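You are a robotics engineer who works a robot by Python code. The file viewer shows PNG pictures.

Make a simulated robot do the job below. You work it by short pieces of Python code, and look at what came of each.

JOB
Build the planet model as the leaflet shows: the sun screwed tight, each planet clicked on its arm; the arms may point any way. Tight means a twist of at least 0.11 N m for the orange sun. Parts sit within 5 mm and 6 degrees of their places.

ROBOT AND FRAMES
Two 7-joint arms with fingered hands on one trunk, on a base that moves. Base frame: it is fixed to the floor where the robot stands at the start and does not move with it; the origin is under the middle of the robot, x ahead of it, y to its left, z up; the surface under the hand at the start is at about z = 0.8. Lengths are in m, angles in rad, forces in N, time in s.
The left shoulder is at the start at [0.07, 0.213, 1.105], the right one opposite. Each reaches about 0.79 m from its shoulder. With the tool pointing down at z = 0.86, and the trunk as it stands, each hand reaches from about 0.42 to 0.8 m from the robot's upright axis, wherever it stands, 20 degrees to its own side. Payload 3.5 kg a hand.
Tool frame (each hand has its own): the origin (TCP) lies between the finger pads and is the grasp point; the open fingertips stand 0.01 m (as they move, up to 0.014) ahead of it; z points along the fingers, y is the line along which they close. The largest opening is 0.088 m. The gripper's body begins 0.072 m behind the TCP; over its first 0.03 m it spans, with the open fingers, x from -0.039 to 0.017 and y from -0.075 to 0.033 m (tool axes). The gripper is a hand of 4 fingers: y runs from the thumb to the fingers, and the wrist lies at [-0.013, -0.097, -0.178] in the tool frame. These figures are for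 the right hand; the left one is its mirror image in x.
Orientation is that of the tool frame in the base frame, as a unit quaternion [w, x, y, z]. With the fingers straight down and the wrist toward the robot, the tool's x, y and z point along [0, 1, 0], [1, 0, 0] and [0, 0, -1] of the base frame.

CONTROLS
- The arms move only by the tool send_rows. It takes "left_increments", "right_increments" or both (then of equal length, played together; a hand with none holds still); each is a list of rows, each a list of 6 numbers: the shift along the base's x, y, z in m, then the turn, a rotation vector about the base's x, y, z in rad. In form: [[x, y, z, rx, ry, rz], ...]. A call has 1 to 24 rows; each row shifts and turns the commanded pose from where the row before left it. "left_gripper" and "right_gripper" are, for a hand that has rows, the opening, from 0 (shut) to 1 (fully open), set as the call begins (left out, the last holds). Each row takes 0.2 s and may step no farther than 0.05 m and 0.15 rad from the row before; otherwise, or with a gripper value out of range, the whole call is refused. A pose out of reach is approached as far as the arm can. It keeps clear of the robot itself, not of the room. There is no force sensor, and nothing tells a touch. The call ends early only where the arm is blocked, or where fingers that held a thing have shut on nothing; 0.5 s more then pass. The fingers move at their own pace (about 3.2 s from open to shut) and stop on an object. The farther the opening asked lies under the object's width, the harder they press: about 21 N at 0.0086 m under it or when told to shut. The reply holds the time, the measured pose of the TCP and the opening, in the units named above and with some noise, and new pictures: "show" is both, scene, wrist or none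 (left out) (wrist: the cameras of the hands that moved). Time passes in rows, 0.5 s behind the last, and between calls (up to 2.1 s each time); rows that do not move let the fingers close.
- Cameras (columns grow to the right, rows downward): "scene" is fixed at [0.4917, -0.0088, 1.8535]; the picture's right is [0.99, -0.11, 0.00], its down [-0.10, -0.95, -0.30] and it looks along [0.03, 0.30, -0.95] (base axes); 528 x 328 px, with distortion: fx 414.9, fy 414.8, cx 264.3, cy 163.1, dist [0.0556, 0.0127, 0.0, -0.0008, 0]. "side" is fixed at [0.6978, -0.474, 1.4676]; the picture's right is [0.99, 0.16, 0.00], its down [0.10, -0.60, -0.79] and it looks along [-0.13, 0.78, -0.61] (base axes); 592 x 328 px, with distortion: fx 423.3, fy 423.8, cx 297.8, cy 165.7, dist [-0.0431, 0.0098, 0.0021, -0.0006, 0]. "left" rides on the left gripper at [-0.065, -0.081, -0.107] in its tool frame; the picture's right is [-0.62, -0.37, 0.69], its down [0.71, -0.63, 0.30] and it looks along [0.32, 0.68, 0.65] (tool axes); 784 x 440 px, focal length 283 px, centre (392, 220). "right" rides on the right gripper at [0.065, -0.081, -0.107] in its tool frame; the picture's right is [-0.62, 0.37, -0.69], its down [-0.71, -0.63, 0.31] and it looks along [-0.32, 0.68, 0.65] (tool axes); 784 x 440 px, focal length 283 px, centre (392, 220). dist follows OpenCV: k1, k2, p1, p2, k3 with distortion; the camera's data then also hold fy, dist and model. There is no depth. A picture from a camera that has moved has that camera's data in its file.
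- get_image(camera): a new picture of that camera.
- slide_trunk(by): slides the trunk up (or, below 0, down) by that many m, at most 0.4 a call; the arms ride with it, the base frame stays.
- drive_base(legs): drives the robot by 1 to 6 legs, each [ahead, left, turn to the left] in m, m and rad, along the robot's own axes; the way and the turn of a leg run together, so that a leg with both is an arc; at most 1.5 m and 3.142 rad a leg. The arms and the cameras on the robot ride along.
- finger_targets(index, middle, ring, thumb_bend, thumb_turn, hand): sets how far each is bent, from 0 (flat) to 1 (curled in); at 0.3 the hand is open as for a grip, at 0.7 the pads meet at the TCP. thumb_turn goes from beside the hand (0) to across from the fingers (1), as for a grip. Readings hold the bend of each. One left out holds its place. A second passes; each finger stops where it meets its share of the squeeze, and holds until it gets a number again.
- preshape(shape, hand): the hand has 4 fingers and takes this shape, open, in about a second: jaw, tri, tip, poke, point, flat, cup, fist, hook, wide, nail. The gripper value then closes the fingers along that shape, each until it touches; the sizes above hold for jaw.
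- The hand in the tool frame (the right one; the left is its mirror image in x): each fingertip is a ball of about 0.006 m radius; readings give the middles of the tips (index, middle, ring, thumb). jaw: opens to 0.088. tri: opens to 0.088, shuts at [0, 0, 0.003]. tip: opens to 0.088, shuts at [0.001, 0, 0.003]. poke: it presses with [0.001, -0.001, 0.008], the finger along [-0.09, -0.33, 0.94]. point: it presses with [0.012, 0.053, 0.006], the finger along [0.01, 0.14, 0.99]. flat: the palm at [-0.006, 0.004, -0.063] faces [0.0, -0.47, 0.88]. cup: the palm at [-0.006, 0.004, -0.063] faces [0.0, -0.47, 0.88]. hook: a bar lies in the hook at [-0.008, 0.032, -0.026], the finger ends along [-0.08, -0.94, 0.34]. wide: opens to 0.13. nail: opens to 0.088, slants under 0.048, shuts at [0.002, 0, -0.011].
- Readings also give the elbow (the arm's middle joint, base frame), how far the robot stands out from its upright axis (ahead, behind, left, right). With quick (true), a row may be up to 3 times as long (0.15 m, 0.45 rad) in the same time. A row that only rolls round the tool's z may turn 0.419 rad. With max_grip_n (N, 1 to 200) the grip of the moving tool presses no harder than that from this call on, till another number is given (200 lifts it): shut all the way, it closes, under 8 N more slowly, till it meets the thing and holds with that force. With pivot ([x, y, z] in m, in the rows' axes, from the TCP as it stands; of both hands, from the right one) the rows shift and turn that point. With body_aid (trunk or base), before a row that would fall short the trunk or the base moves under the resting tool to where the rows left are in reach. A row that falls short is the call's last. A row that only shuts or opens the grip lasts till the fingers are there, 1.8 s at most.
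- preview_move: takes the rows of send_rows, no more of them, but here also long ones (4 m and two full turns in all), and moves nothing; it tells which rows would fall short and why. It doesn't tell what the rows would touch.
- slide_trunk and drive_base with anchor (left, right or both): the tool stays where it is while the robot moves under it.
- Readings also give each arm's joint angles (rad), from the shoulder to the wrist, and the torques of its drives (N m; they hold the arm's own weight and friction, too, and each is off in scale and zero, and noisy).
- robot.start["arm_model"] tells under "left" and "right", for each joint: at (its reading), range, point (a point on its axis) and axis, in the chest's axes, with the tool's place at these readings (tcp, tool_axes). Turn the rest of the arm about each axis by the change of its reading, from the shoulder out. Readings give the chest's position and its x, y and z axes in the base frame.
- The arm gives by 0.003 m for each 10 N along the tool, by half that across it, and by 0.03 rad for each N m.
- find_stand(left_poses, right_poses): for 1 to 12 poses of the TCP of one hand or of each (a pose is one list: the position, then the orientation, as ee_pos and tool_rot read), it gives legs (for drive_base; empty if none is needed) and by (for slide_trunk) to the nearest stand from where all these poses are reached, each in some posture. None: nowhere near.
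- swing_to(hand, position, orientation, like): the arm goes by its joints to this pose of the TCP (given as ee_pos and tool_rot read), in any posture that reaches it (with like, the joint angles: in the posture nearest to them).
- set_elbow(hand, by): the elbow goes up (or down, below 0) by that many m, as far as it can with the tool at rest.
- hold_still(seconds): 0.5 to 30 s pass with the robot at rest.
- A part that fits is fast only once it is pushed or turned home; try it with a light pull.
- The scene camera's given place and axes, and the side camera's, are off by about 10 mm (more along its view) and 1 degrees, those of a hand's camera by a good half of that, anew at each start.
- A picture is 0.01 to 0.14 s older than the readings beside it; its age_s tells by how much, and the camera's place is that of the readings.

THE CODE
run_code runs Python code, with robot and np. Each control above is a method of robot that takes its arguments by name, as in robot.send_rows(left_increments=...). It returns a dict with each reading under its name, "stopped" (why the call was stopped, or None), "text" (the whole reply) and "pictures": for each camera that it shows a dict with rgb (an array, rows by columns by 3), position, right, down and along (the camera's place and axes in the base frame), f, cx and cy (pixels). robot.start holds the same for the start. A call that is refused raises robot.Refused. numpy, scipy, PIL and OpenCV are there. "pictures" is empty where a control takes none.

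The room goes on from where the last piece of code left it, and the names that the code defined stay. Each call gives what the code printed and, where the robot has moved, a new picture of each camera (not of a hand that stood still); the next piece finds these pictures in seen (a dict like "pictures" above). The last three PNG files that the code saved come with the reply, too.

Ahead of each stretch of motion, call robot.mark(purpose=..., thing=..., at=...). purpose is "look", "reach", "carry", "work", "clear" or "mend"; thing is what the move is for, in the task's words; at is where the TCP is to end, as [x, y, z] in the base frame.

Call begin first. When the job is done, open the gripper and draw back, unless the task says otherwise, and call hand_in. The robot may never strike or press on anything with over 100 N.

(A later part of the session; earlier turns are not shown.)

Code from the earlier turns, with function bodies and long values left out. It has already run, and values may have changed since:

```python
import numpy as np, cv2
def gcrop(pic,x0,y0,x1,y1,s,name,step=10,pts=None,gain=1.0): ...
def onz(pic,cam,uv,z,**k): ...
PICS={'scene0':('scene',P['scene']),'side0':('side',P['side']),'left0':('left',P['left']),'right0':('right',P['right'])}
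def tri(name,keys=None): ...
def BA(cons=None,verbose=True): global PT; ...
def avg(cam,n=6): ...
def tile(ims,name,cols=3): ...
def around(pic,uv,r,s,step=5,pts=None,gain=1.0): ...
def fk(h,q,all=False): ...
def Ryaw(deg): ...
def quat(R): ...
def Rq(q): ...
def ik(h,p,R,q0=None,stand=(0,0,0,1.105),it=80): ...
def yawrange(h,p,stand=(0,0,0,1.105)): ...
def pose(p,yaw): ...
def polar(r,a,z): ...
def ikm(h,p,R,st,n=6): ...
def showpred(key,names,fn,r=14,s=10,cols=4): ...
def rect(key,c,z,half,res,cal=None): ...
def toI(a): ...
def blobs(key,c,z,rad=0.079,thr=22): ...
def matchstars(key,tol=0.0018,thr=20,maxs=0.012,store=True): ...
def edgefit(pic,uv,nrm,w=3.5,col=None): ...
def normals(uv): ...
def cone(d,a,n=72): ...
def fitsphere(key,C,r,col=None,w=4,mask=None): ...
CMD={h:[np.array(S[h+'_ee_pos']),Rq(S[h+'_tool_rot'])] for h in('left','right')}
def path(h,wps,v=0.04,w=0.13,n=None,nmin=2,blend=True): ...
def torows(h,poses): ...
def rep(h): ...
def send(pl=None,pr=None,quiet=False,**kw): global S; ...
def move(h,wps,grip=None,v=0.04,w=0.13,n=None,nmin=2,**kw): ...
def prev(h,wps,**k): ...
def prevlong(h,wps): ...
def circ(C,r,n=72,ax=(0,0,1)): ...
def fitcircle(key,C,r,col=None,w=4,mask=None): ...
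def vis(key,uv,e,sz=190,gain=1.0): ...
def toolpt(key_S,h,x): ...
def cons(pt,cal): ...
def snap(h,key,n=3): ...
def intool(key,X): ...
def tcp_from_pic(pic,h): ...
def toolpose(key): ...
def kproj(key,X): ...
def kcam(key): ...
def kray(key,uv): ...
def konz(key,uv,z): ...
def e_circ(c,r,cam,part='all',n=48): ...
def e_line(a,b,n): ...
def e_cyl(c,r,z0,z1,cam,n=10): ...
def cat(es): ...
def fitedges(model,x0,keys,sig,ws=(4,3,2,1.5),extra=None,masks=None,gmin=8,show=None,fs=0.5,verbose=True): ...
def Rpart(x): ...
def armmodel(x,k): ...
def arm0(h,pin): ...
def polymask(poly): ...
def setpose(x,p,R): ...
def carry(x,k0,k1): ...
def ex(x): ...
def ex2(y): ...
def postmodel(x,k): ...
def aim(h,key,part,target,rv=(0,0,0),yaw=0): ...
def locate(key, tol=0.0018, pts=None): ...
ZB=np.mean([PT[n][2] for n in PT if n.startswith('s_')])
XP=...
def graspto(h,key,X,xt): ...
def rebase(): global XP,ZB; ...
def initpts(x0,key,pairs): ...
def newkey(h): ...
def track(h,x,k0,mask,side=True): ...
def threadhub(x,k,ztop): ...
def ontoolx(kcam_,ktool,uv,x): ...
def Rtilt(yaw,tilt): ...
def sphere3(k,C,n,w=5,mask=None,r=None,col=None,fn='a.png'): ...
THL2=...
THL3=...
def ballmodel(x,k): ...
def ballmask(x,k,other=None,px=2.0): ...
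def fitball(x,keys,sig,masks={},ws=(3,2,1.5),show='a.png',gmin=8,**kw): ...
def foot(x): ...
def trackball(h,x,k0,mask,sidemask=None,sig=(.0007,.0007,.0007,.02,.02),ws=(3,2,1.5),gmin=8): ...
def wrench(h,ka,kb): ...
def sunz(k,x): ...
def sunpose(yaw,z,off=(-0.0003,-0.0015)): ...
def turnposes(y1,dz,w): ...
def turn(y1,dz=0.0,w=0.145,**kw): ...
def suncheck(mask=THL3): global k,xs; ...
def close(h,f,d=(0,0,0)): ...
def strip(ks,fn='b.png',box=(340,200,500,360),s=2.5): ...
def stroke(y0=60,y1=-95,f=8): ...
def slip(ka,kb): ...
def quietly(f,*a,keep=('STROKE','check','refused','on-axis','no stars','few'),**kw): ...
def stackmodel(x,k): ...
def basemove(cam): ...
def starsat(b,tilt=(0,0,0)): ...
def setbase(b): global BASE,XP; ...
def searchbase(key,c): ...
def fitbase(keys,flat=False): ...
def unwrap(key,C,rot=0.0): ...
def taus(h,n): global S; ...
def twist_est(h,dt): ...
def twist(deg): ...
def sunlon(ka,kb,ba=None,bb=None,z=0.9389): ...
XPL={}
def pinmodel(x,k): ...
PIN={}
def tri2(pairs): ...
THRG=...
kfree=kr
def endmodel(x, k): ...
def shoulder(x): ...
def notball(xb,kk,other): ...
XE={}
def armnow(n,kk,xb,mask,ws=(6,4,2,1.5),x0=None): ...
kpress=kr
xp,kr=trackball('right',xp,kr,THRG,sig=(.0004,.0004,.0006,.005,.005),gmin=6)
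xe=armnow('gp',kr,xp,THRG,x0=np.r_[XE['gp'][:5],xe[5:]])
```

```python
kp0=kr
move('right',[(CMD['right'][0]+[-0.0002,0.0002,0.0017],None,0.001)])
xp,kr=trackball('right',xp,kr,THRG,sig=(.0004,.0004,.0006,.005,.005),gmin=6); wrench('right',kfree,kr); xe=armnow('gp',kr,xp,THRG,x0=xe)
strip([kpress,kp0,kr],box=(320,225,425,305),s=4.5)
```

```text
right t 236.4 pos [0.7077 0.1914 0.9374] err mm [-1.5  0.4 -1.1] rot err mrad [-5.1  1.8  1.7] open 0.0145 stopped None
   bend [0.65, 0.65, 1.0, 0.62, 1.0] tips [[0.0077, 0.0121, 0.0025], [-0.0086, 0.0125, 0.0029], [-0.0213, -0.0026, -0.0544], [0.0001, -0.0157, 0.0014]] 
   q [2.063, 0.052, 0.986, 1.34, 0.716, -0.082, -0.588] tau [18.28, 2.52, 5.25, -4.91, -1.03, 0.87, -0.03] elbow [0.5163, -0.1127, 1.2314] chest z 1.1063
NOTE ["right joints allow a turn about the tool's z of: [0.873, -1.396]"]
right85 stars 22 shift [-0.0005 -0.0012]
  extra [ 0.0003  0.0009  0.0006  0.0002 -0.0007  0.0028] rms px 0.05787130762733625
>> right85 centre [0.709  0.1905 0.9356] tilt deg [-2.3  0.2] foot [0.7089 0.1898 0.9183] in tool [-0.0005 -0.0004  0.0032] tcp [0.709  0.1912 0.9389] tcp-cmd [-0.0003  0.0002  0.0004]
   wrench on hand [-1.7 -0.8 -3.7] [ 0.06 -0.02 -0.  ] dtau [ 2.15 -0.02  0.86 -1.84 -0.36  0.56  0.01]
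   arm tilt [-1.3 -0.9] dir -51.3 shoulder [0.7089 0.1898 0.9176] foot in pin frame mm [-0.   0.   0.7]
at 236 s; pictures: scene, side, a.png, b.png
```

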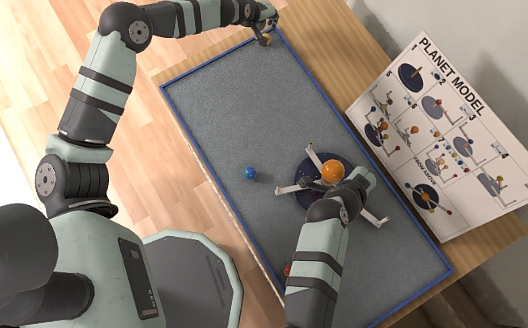

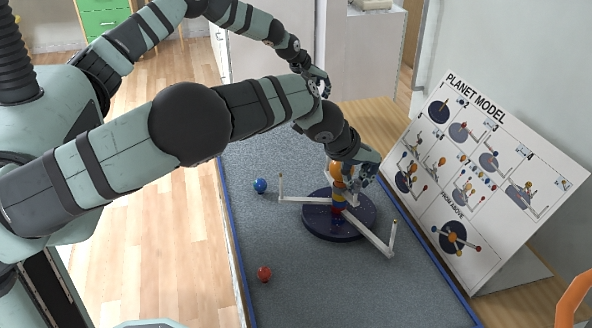

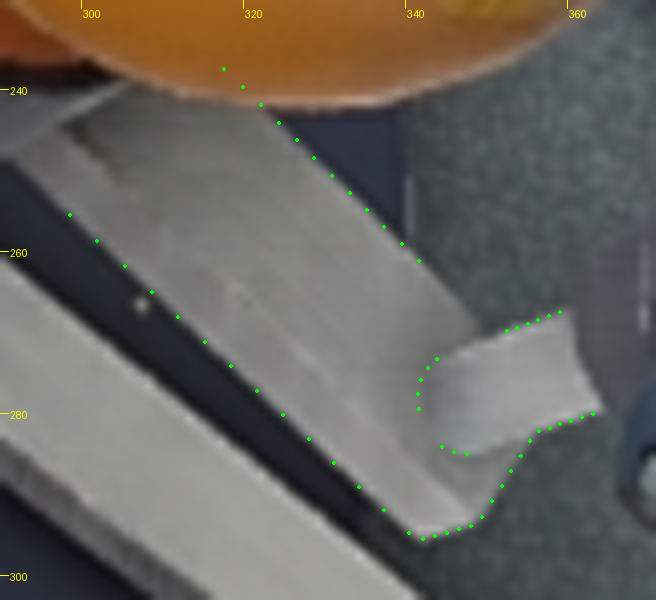

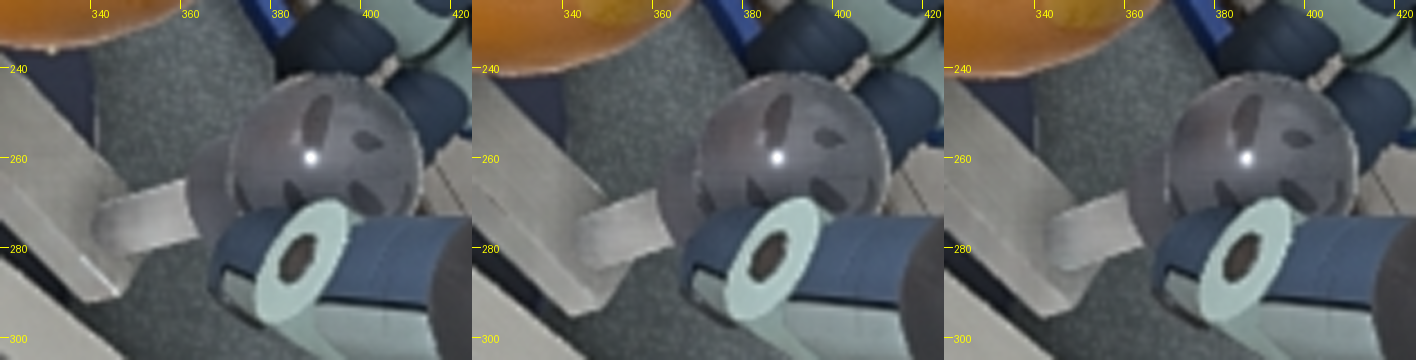

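```python
c=CMD['right'][0]+[0.0006,-0.0006,-0.003]
robot.mark(purpose="clear",thing="grey planet",at=[float(c[0]),float(c[1]),0.98])
move('right',[(c,None)],n=2,quiet=True)
move('right',[(c,None)],grip=0.47,n=1)
kr=newkey('right'); locate(kr); KGREY=kr
rp=XPL['rp'][:3]
kl=newkey('left')
x=XPL['yp'].copy(); xy0=fitball(x,[kl],[.002,.002,0,0,0,0,.0005,0,0],{kl:THL2},show=None); print(intool(kl,xy0[:3]))
g=graspto('left',kl,xy0[:3],[0,-0.0005,0.003])
robot.mark(purpose="reach",thing="yellow planet",at=[float(v) for v in g])
pr=path('right',[(c+[0.001,-0.001,0.04],None,0.018),(c+[-0.01,-0.04,0.055],40),(rp+[0.012,0.012,0.075],40),(rp+[0,0,0.04],40,0.025)])
pl=path('left',[(g+[0,0,0.016],None,0.01),(g,None,0.006)])
send(pl,pr)
kl=newkey('left')
xy0=fitball(xy0,[kl],[.002,.002,0.001,0,0,0,0,0,0],{kl:THL3},ws=(5,3,2,1.5)); print(intool(kl,xy0[:3]))
gcrop(PICS[KGREY][1],220,180,435,335,5,'b.png',10,None,1.3)
```

```text
NOTE ["right joints allow a turn about the tool's z of: [0.873, -1.396]"]
right t 238.5 pos [0.7101 0.1904 0.9355] err mm [0.3 0.  0. ] rot err mrad [-3.3  0.9  1.7] open 0.0409 stopped None
   bend [0.51, 0.51, 0.96, 0.51, 1.0] tips [[0.0075, 0.0269, 0.0023], [-0.007, 0.027, 0.003], [-0.0209, -0.0065, -0.0466], [0.0002, -0.028, 0.0035]] 
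   q [2.059, 0.054, 0.984, 1.342, 0.712, -0.077, -0.59] tau [15.54, 1.87, 4.2, -3.05, -0.66, 0.33, -0.03] elbow [0.5176, -0.1123, 1.232] chest z 1.1063
NOTE ["right joints allow a turn about the tool's z of: [0.873, -1.396]"]
right86 stars 22 shift [ 0.0005 -0.0007]
  extra [-0.0003  0.0005 -0.0001 -0.0002  0.0001  0.0042] rms px 0.07215722692611509
fit [0.5668 0.6694 0.8321 0.     0.     0.     0.016  0.0223 0.0074] 
 sd [0.0001 0.0001 0.     0.     0.     0.     0.0001 0.     0.    ] {'left87': (60, 0.1)}
[-0.0015  0.0009  0.0391]
left t 241.1 pos [0.5691 0.6706 0.836 ] err mm [ 0.2  0.5 -1.9] rot err mrad [-2.9  3.4 -0.5] open 0.0452 stopped None
   bend [0.49, 0.5, 0.95, 0.5, 1.0] tips [[-0.0068, 0.0287, 0.0027], [0.0071, 0.0289, 0.0025], [0.0204, -0.0062, -0.0477], [0.0001, -0.0289, 0.0021]] 
   q [2.077, 0.75, 0.134, 1.162, 0.305, -0.131, -0.407] tau [13.31, -5.02, 2.87, -3.45, -0.29, 0.37, 0.06] elbow [0.2962, 0.4663, 1.1863] chest z 1.1056
right t 241.1 pos [0.5522 0.0259 0.8719] err mm [-0.6 -0.4  2.9] rot err mrad [-1.7 -3.6  1.7] open 0.0413 stopped None
   bend [0.51, 0.51, 0.95, 0.51, 1.0] tips [[0.0075, 0.0269, 0.0023], [-0.007, 0.027, 0.003], [-0.0203, -0.0061, -0.0457], [0.0002, -0.028, 0.0035]] 
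   q [2.161, 0.511, 0.909, 2.381, 0.792, 0.501, -0.314] tau [11.32, -0.25, 4.32, -1.17, -0.43, 0.29, -0.09] elbow [0.515, -0.2493, 1.2398] chest z 1.1056
NOTE ["left joints allow a turn about the tool's z of: [0.873, -1.047]", "right joints allow a turn about the tool's z of: [3.84, -2.967]"]
fit [0.5664 0.6686 0.8319 0.     0.     0.     0.016  0.0223 0.0074] 
 sd [0.0001 0.0004 0.0005 0.     0.     0.     0.     0.     0.    ] {'left88': (71, 0.41)}
[ 0.0009 -0.0015  0.0045]
at 241 s; pictures: scene, right, left, side, a.png, b.png
```

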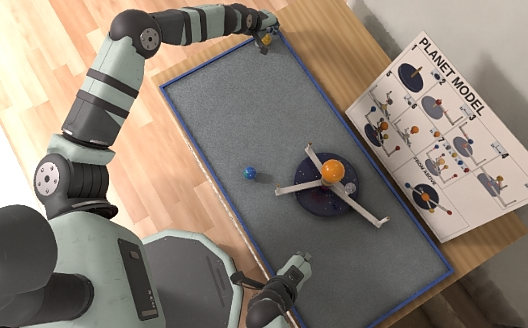

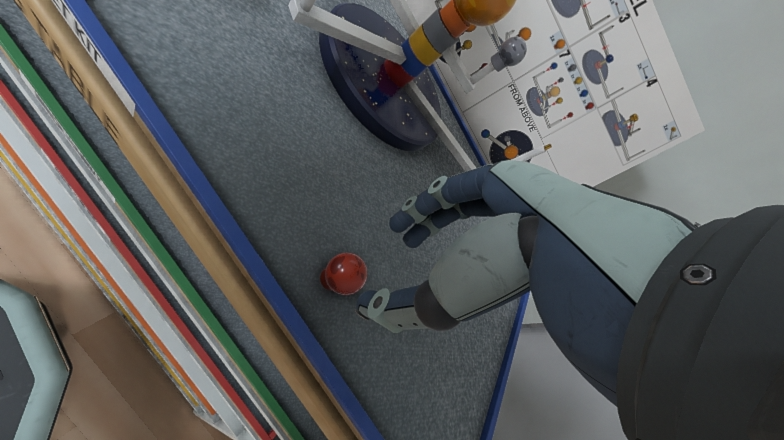

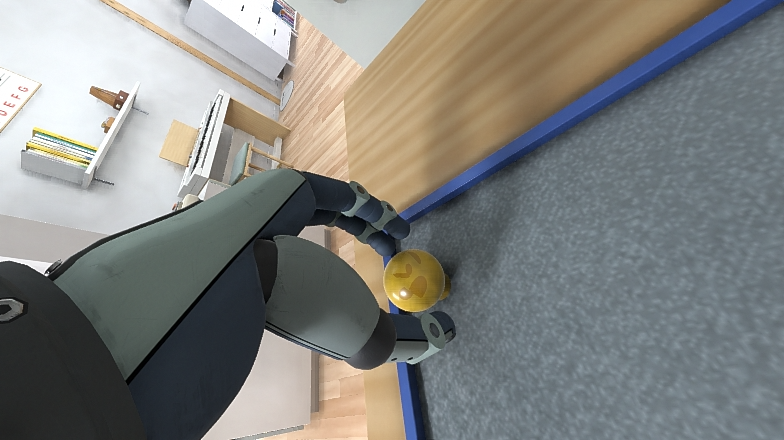

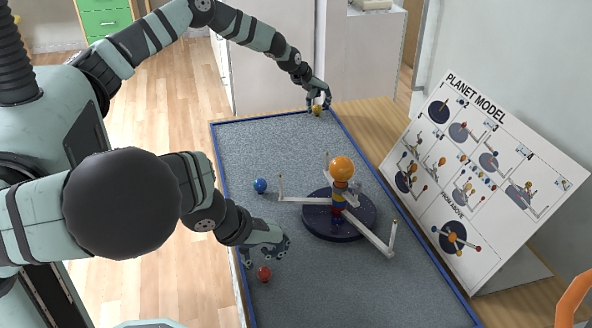

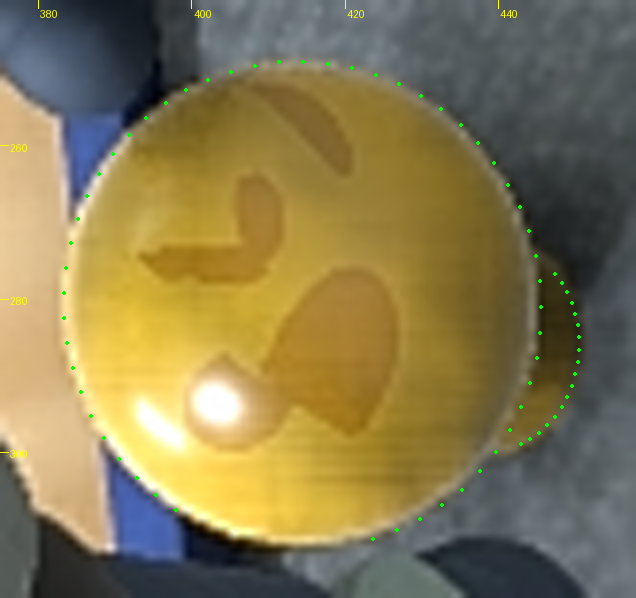

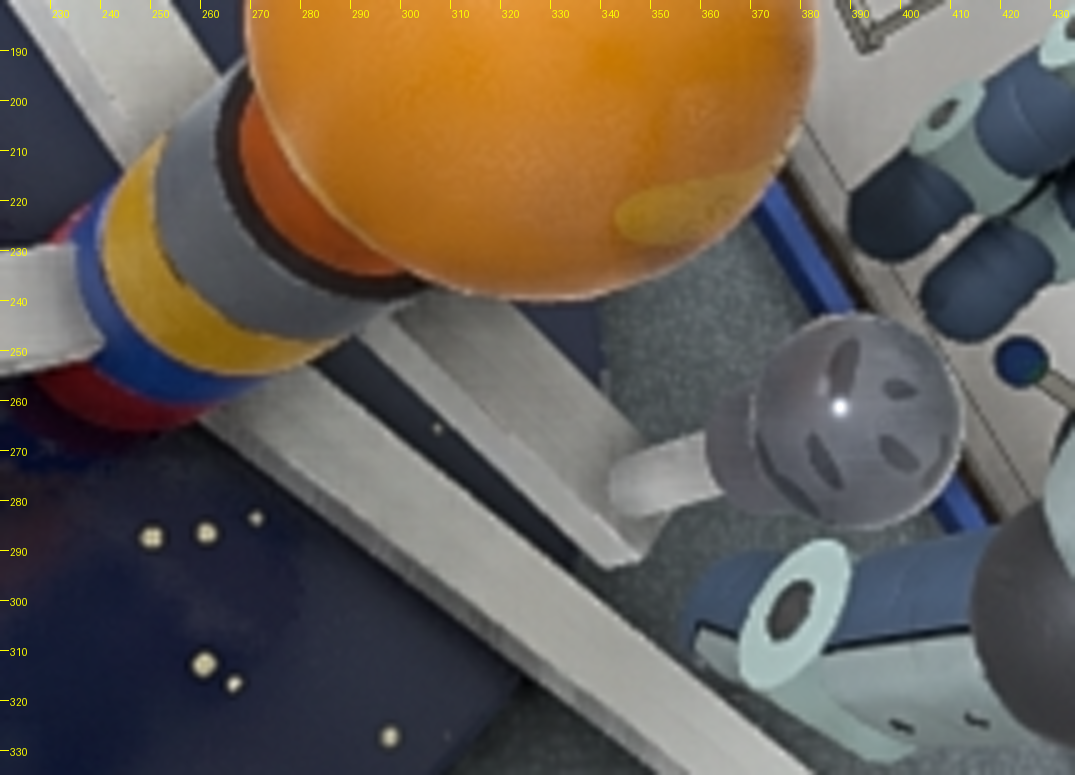

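```python
ky0=kl; xy0=fitball(xy0,[kl],[.002,.002,0,0,0,0,.0004,0,.0006],{kl:THL3},show=None); print(intool(kl,xy0[:3]))
g=graspto('left',kl,xy0[:3],[0.0,-0.0005,0.003])
move('left',[(g,None)],grip=0.45,n=2)
move('left',[(g,None)],grip=0.0,n=1,max_grip_n=14)
kl=newkey('left'); ky1=kl
THLP=polymask([(452,305),(440,293),(418,294),(412,298),(378,297),(372,280),(320,245),(270,230),(0,230),(0,440),(452,440)])
xy1=fitball(xy0,[kl],[.002,.002,.001,.02,.02,0,0,0,0],{kl:THLP},ws=(5,3,2,1.5)); print(intool(kl,xy1[:3]))
strip([ky0,ky1],box=(370,230,460,320),s=7)
kr=newkey('right'); locate(kr); KRW=kr
PIN['yp']=fitedges(pinmodel,PIN['yp'],[KGREY,'right78','right79','left72','sideP'],[.001,.001,.001,0,0,0],ws=(3,2,1.5),show='c.png')
```

```text
fit [0.5665 0.6688 0.8319 0.     0.     0.     0.0159 0.0223 0.0078] 
 sd [0.0001 0.0001 0.     0.     0.     0.     0.0001 0.     0.0002] {'left88': (71, 0.26)}
[ 0.001  -0.0013  0.0045]
left t 242.2 pos [0.5695 0.6709 0.836 ] err mm [ 1.9  0.7 -0.4] rot err mrad [-2.9  3.4 -0.5] open 0.0394 stopped None
   bend [0.52, 0.52, 0.95, 0.51, 1.0] tips [[-0.0071, 0.0249, 0.0033], [0.0064, 0.0259, 0.0025], [0.0204, -0.0062, -0.0477], [0.0, -0.0269, 0.0022]] 
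   q [2.07, 0.75, 0.134, 1.159, 0.3, -0.131, -0.407] tau [12.65, -4.99, 2.78, -3.93, -0.44, 0.31, 0.01] elbow [0.2932, 0.4693, 1.1825] chest z 1.1056
NOTE ["left joints allow a turn about the tool's z of: [0.873, -1.047]"]
left t 243.7 pos [0.5695 0.6709 0.8359] err mm [ 1.9  0.7 -0.5] rot err mrad [-2.9  3.4 -0.5] open 0.0237 stopped None
   bend [0.61, 0.6, 0.98, 0.58, 1.0] tips [[-0.0083, 0.0158, 0.0036], [0.007, 0.017, 0.0026], [0.0213, -0.0048, -0.0509], [-0.0003, -0.0189, 0.0017]] 
   q [2.07, 0.752, 0.134, 1.159, 0.3, -0.131, -0.407] tau [13.04, -5.35, 2.71, -3.73, -0.33, 0.36, 0.05] elbow [0.2932, 0.4693, 1.1825] chest z 1.1056
NOTE ["left joints allow a turn about the tool's z of: [0.873, -1.047]"]
fit [ 0.5671  0.6694  0.8326 -0.0158 -0.0076  0.      0.0159  0.0223  0.0078] 
 sd [0.0002 0.0005 0.0006 0.0117 0.0132 0.     0.     0.     0.    ] {'left89': (57, 0.19)}
[ 0.0001 -0.0012  0.0013]
right90 stars 10 shift [ 0.0005 -0.001 ]
  extra [-0.0003  0.0004  0.0001  0.0001 -0.      0.0017] rms px 0.18647363670562098
fit [0.6363 0.3141 0.9133 0.0075 0.0041 0.0023] 
 sd [0.0001 0.0001 0.0002 0.     0.     0.    ] {'right86': (40, 0.4), 'right78': (40, 0.31), 'right79': (40, 0.4), 'left72': (40, 0.58), 'sideP': (40, 0.36)}
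at 244 s; pictures: scene, left, side, a.png, b.png, c.png
```

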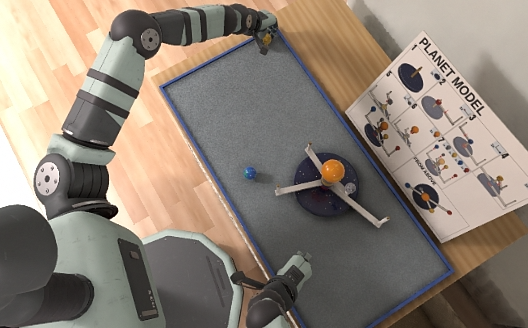

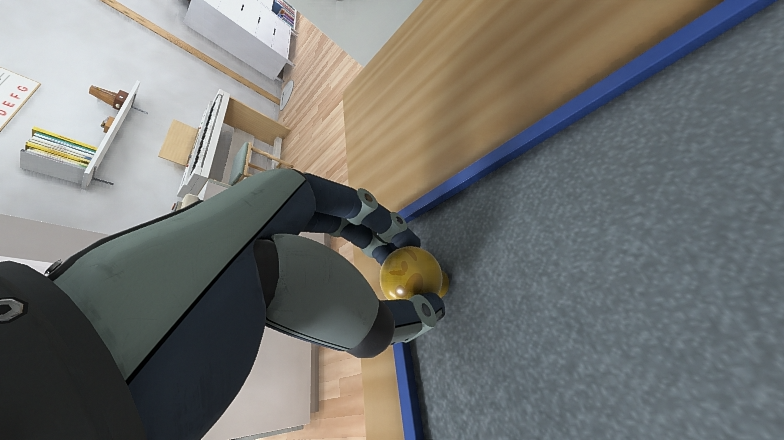

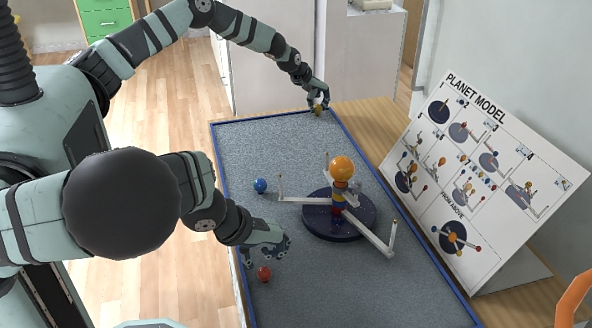

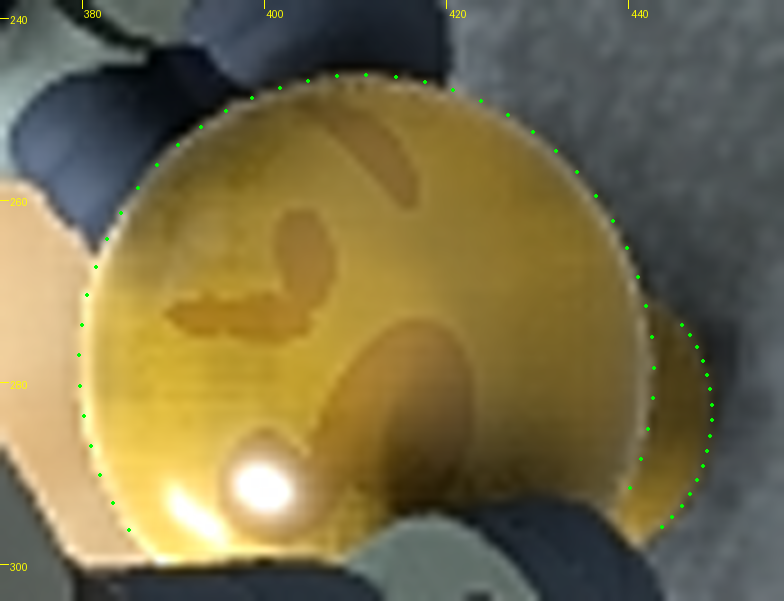

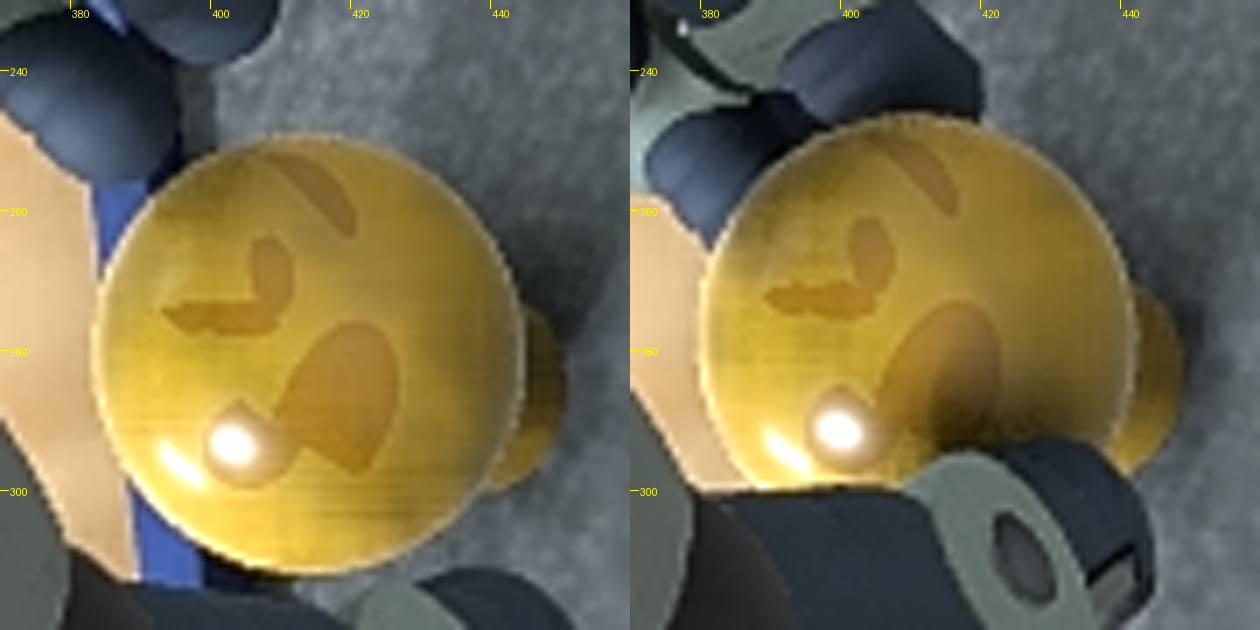

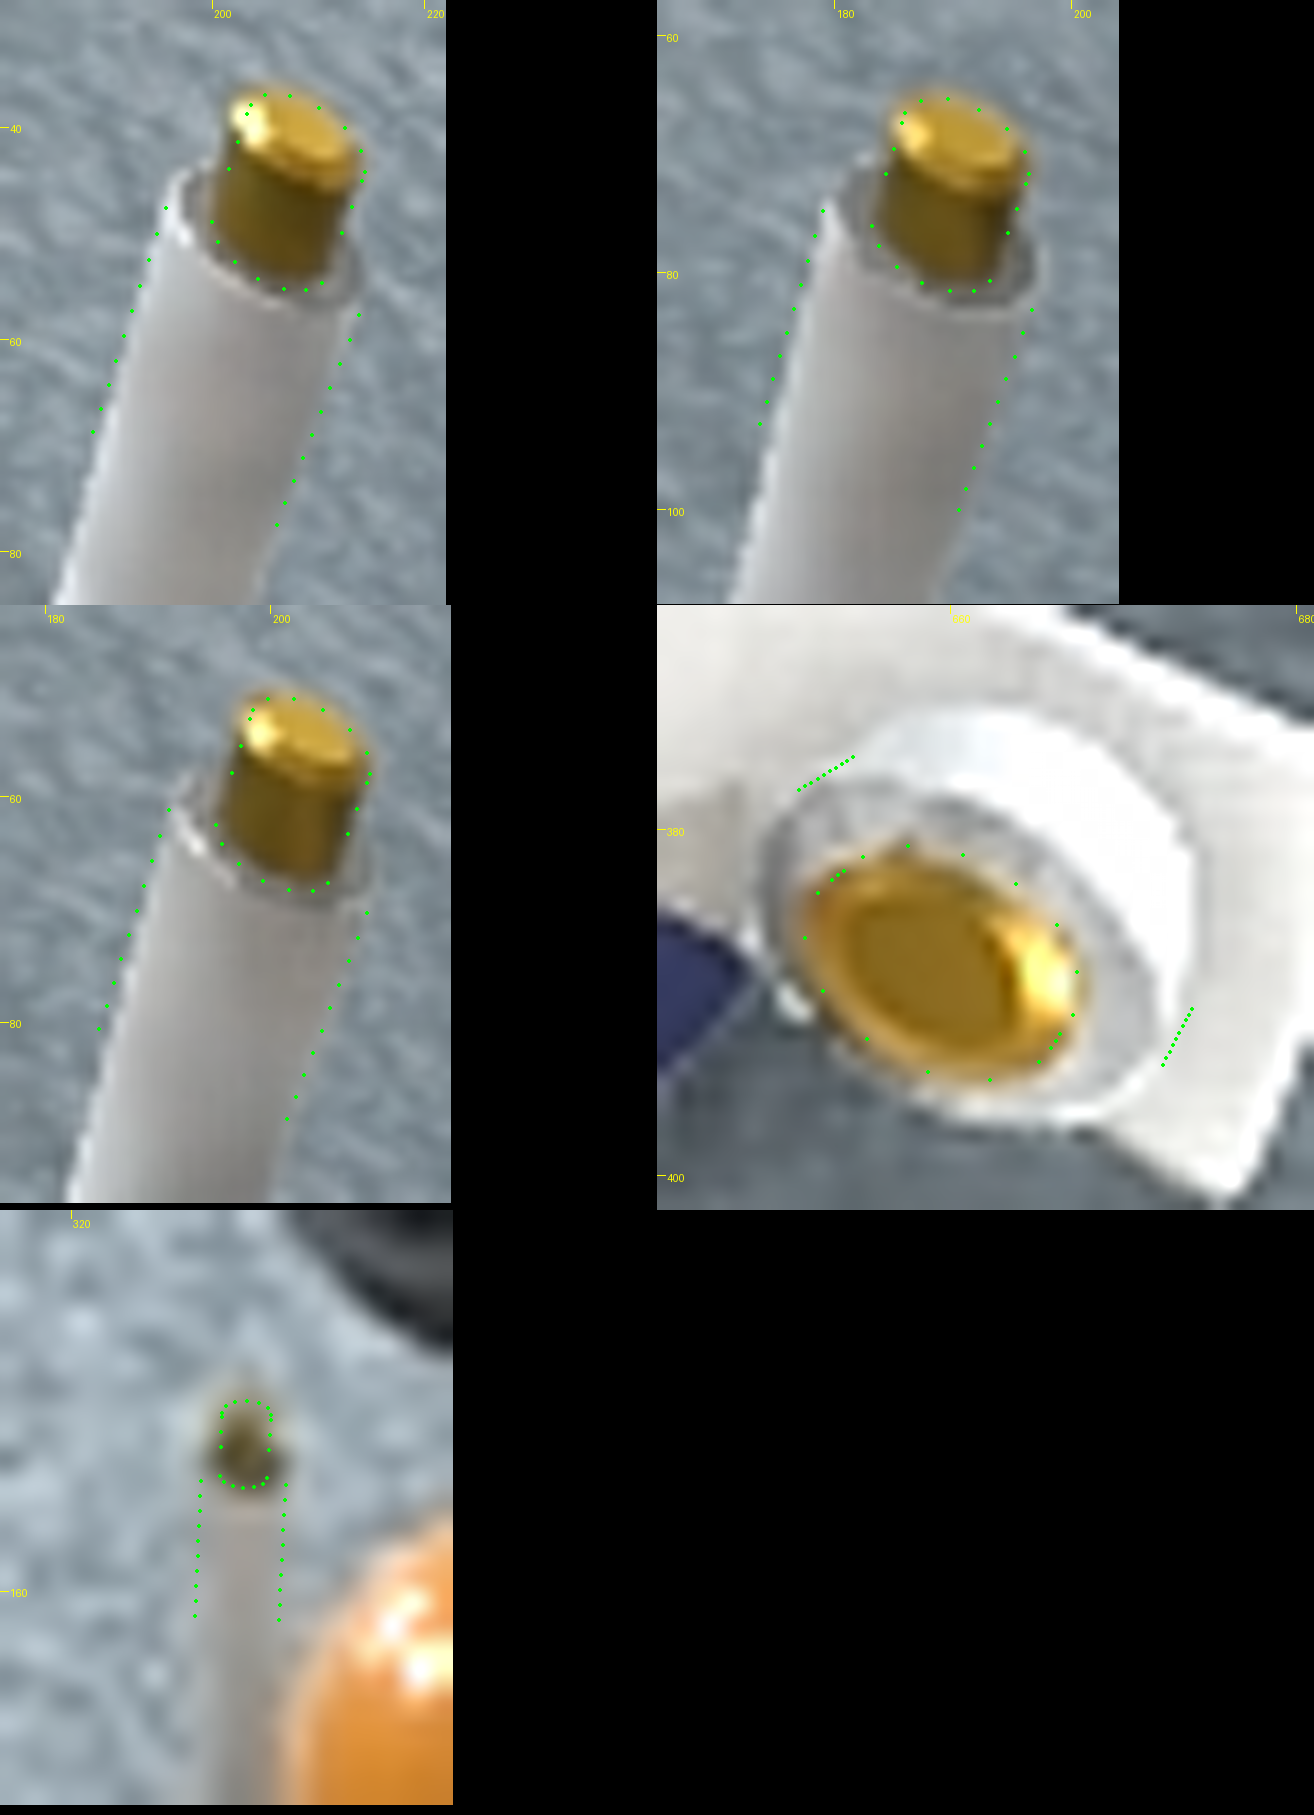

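```python
pn=PIN['yp']; c=CMD['left'][0]
robot.mark(purpose="carry",thing="yellow planet",at=[float(pn[0]),float(pn[1]),0.937])
move('left',[(c+[0,0,0.015],45,0.012),(c+[0.008,-0.04,0.08],43),([pn[0]-0.025,pn[1]+0.11,0.968],31),([pn[0]-0.005,pn[1]+0.018,0.972],26,0.035),([pn[0]-0.001,pn[1]+0.002,0.961],25,0.012)])
xp,kl=trackball('left',xy1,ky1,THLP,sig=(.0004,.0004,.0004,.02,.02))
PIN['yp']=pn=fitedges(pinmodel,PIN['yp'],[KGREY,'left72',kl],[.001,.001,.001,0,0,0],ws=(3,2,1.5),masks={kl:lambda uv:uv[:,0]>451}); print(foot(xp)-pn[:3])
d=pn[:2]-XP[:2]; a=np.arctan2(d[1],d[0]); tl_=0.02*np.array([-np.sin(a),np.cos(a)])
x0=np.r_[XP[:2],ZB+0.045,tl_,a,0.0902,0.0264+0.018,XE['gp'][8:]]
XE['yp']=fitedges(endmodel,x0,[kl,KGREY],[.0003,.0003,.0003,.02,.02,.01,.0005,.001,0,0,0,0,0],ws=(3,2,1.5),gmin=10,masks={kl:lambda uv:uv[:,0]>453},show='a.png',extra=lambda x:(shoulder(x)-pn[:3])/0.0002)
gcrop(PICS[kl][1],370,230,505,330,8,'b.png',10,kproj(kl,pinmodel(pn,kl)[0]),1.3)
```

```text
left t 247.4 pos [0.6352 0.317  0.9602] err mm [-0.1  0.9 -0.8] rot err mrad [-8.4  5.4  0.1] open 0.0231 stopped None
   bend [0.62, 0.6, 1.0, 0.6, 1.0] tips [[-0.0075, 0.0152, 0.0029], [0.007, 0.017, 0.0026], [0.0212, -0.0043, -0.0551], [0.0013, -0.0188, 0.0021]] 
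   q [2.491, 0.253, 0.476, 1.843, 0.627, -0.028, 0.019] tau [12.67, -0.29, 3.02, -3.09, -0.03, 0.49, 0.01] elbow [0.3222, 0.3309, 1.3209] chest z 1.1044
NOTE ["left joints allow a turn about the tool's z of: [2.793, -1.396]"]
left91 stars 27 shift [-0.0013 -0.0007]
  extra [ 0.001   0.0007  0.0009 -0.0002 -0.0003  0.0007] rms px 0.18335760660608982
>> left91 centre [0.6339 0.3172 0.9582] tilt deg [-1.3  0.3] foot [0.6338 0.3167 0.9359] in tool [ 0.0008 -0.0013  0.0011] tcp [0.6355 0.317  0.9593] tcp-cmd [ 0.0002  0.0009 -0.0017]
fit [0.6362 0.3141 0.9131 0.0075 0.0041 0.0023] 
 sd [0.0001 0.0001 0.0002 0.     0.     0.    ] {'right86': (40, 0.34), 'left72': (40, 0.72), 'left91': (40, 0.56)}
[-0.0024  0.0026  0.0228]
fit [ 0.675   0.2319  0.8719 -0.0152 -0.0231  2.0062  0.09    0.0434  0.007   0.0067  0.0009 -0.0081  0.0041] 
 sd [0.0002 0.0002 0.0003 0.0033 0.0036 0.0026 0.0003 0.0003 0.     0.     0.     0.     0.    ] {'left91': (71, 0.17), 'right86': (71, 0.18)}
at 247 s; pictures: scene, left, side, a.png, b.png
```

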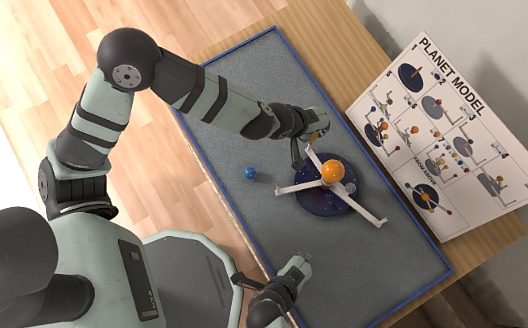

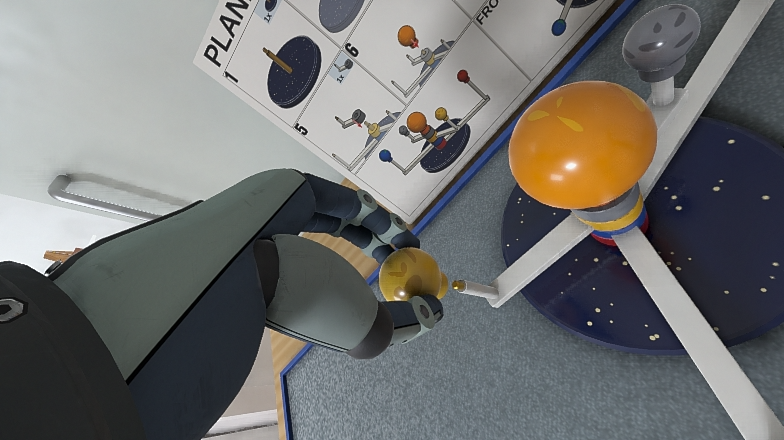

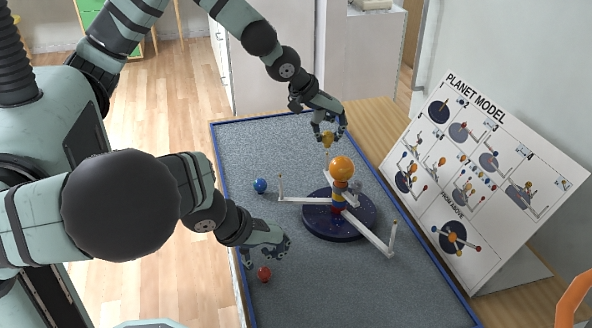

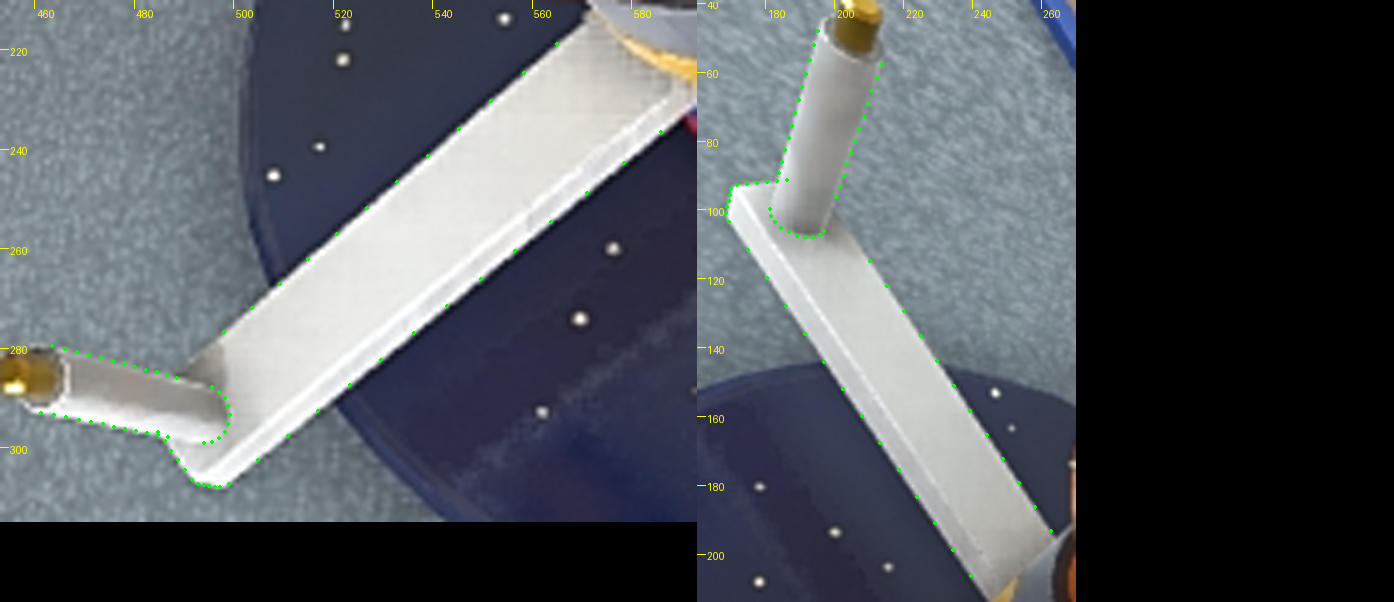

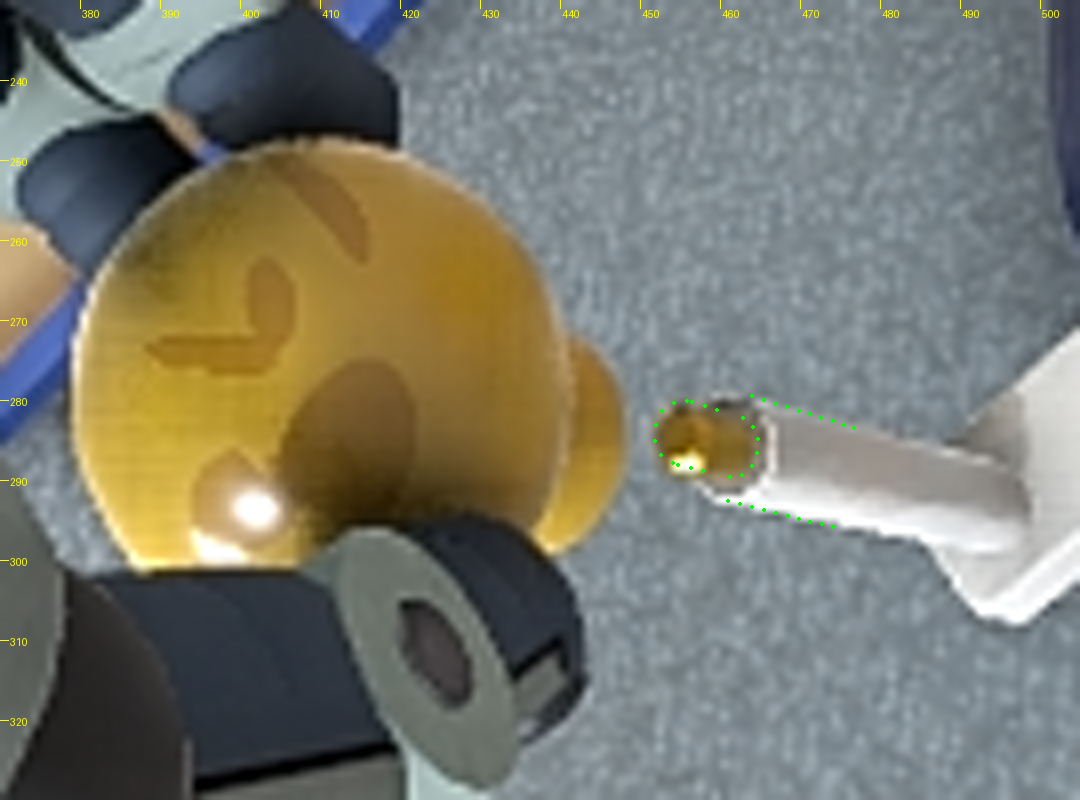

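```python
def onpin(xe,hh): return shoulder(xe)+Rpart(xe)[:,2]*hh
def look(h,n,mask,arm=True,sig=(.0004,.0004,.0005,.008,.008),x0=None):
    global xp,kk_,xe
    xp,kk_=trackball(h,xp,kk_,mask,sig=sig,gmin=6)
    if arm:
        w=wrench(h,kfree,kk_); xe=armnow(n,kk_,xp,mask,x0=xe if x0 is None else x0)
    rel=Rpart(xe).T@(foot(xp)-shoulder(xe))
    if not arm: print('   foot in pin frame mm',(rel*1000).round(1)); w=None
    return rel,w
kk_=kl; xe=XE['yp'].copy()
pa,Ra=aim('left',kk_,foot(xp),onpin(xe,0.0105),0.6*np.r_[xe[3:5]-xp[3:5],0])
move('left',[(pa+[0,0,0.005],Ra,0.005),(pa,Ra,0.003)])
rel,_=look('left','yp',THLP,False,(.0002,.0002,.0002,.005,.005)); kfree=kk_
if np.linalg.norm(rel[:2])<0.0015 and rel[2]>0.008:
    pa,Ra=aim('left',kk_,foot(xp),onpin(xe,0.0085))
    move('left',[(pa,Ra,0.002),(pa-[0,0,0.0065],Ra,0.0015)])
    rel,w=look('left','yp',THLP)
gcrop(PICS[kk_][1],370,230,505,330,8,'b.png',10,None,1.3)
```

```text
left t 248.7 pos [0.6382 0.3136 0.947 ] err mm [ 1.3 -0.  -1.8] rot err mrad [-5.2  4.9 -1.6] open 0.0232 stopped None
   bend [0.62, 0.6, 1.0, 0.6, 1.0] tips [[-0.0075, 0.0152, 0.0029], [0.007, 0.017, 0.0026], [0.0212, -0.0043, -0.0551], [0.0013, -0.0188, 0.0021]] 
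   q [2.461, 0.241, 0.475, 1.85, 0.62, 0.023, 0.038] tau [11.99, -0.62, 2.81, -3.54, 0.0, 0.4, -0.01] elbow [0.3323, 0.3278, 1.3121] chest z 1.1044
NOTE ["left joints allow a turn about the tool's z of: [2.967, -1.396]"]
left92 stars 27 shift [-0.0007 -0.0009]
  extra [ 0.0007  0.0009  0.0002  0.     -0.0001  0.0006] rms px 0.1951390979036038
>> left92 centre [0.6371 0.3139 0.9468] tilt deg [-1.  -0.7] foot [0.6374 0.3135 0.9245] in tool [ 0.0008 -0.0013  0.0011] tcp [0.6386 0.3138 0.948 ] tcp-cmd [ 0.0017  0.0002 -0.0008]
   foot in pin frame mm [-1.3 -1.1 11.3]
at 249 s; pictures: scene, left, side, a.png, b.png
```

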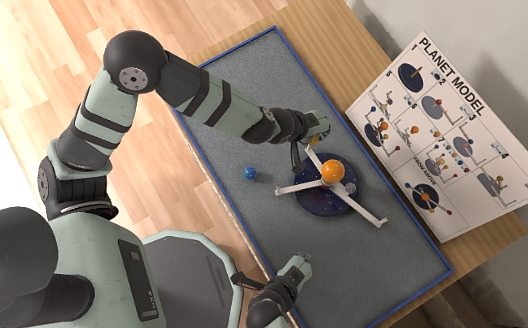

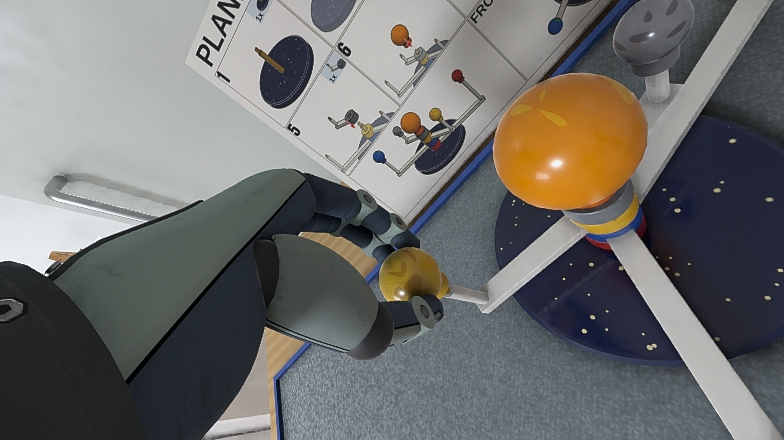

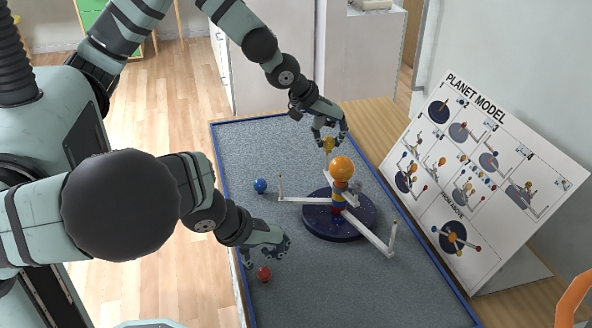

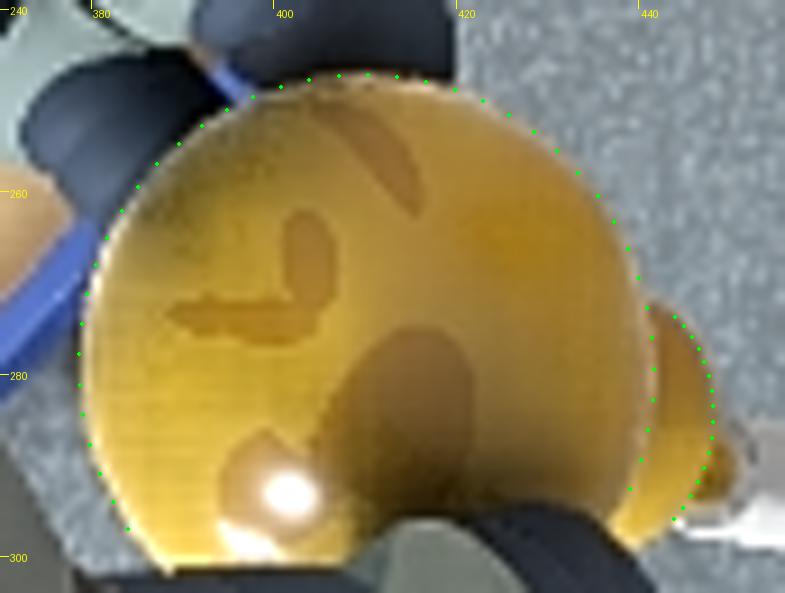

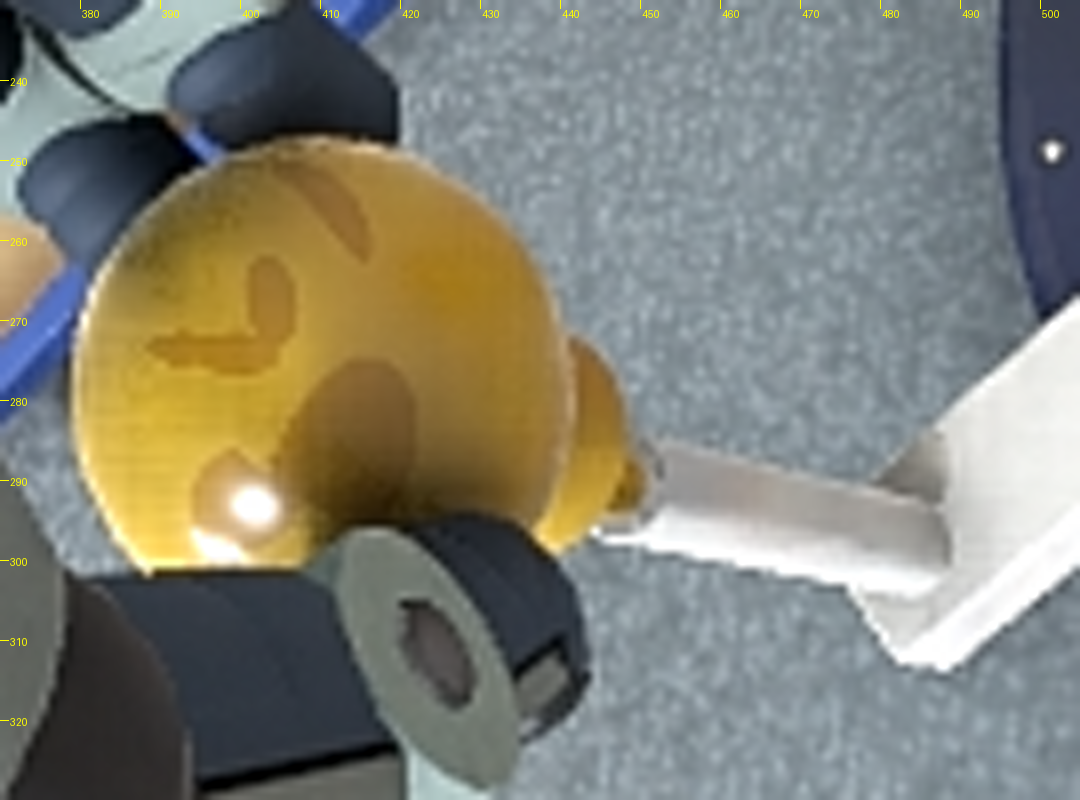

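```python
pa,Ra=aim('left',kk_,foot(xp),onpin(xe,0.0085))
move('left',[(pa,Ra,0.0015)])
rel,_=look('left','yp',THLP,False,(.0002,.0002,.0002,.005,.005)); kfree=kk_
if np.linalg.norm(rel[:2])<0.0011:
    pa,Ra=aim('left',kk_,foot(xp),onpin(xe,0.0075))
    move('left',[(pa,Ra,0.001),(pa-[0,0,0.0055],Ra,0.0015)])
    rel,w=look('left','yp',THLP)
gcrop(PICS[kk_][1],370,230,505,330,8,'b.png',10,None,1.3)
```

```text
left t 249.8 pos [0.6365 0.313  0.9436] err mm [ 1.  -1.3 -2.3] rot err mrad [-5.2  4.9 -1.6] open 0.0232 stopped None
   bend [0.62, 0.6, 1.0, 0.58, 1.0] tips [[-0.0075, 0.0152, 0.0029], [0.007, 0.017, 0.0026], [0.0212, -0.0043, -0.0551], [-0.0004, -0.0192, 0.0022]] 
   q [2.457, 0.243, 0.473, 1.857, 0.618, 0.033, 0.04] tau [12.15, -0.19, 3.04, -3.35, 0.05, 0.43, 0.05] elbow [0.3314, 0.33, 1.3108] chest z 1.1044
NOTE ["left joints allow a turn about the tool's z of: [2.967, -1.396]"]
left93 stars 27 shift [-0.0016  0.0004]
  extra [ 0.0014 -0.0003  0.0011 -0.0016 -0.0002  0.0015] rms px 0.2242057378109987
>> left93 centre [0.6357 0.3143 0.9438] tilt deg [-1.1 -0.7] foot [0.636  0.3139 0.9215] in tool [ 0.0007 -0.0013  0.0012] tcp [0.6372 0.3142 0.945 ] tcp-cmd [ 0.0017 -0.0001 -0.0009]
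   foot in pin frame mm [-0.4  0.1  8.3]
left t 251.1 pos [0.6375 0.3149 0.9383] err mm [ 2.1  0.2 -1.3] rot err mrad [-4.6  2.1  1.1] open 0.0232 stopped None
   bend [0.62, 0.61, 1.0, 0.57, 1.0] tips [[-0.0067, 0.0155, 0.003], [0.007, 0.017, 0.0026], [0.0212, -0.0043, -0.0551], [-0.0004, -0.0192, 0.0022]] 
   q [2.443, 0.241, 0.469, 1.861, 0.613, 0.051, 0.044] tau [11.81, -1.1, 3.14, -2.33, 0.09, 0.18, 0.06] elbow [0.3321, 0.3298, 1.3096] chest z 1.1044
NOTE ["left joints allow a turn about the tool's z of: [4.538, -1.396]"]
left94 stars 27 shift [-0.0012 -0.0014]
  extra [ 0.0007  0.0013  0.0011 -0.0006 -0.0008  0.0009] rms px 0.30079151623525785
>> left94 centre [0.6358 0.3147 0.9375] tilt deg [-1.1 -0.7] foot [0.6361 0.3143 0.9152] in tool [ 0.0006 -0.0011  0.0012] tcp [0.6371 0.3146 0.9387] tcp-cmd [ 0.0018 -0.0001 -0.0008]
   wrench on hand [1.7 1.  0.4] [-0.08  0.05 -0.07] dtau [-0.34 -0.91  0.1   1.02  0.04 -0.25  0.01]
   arm tilt [-1.6 -1.4] dir 114.2 shoulder [0.637  0.3151 0.9119] foot in pin frame mm [-0.5  1.1  3.3]
at 251 s; pictures: scene, left, side, a.png, b.png
```

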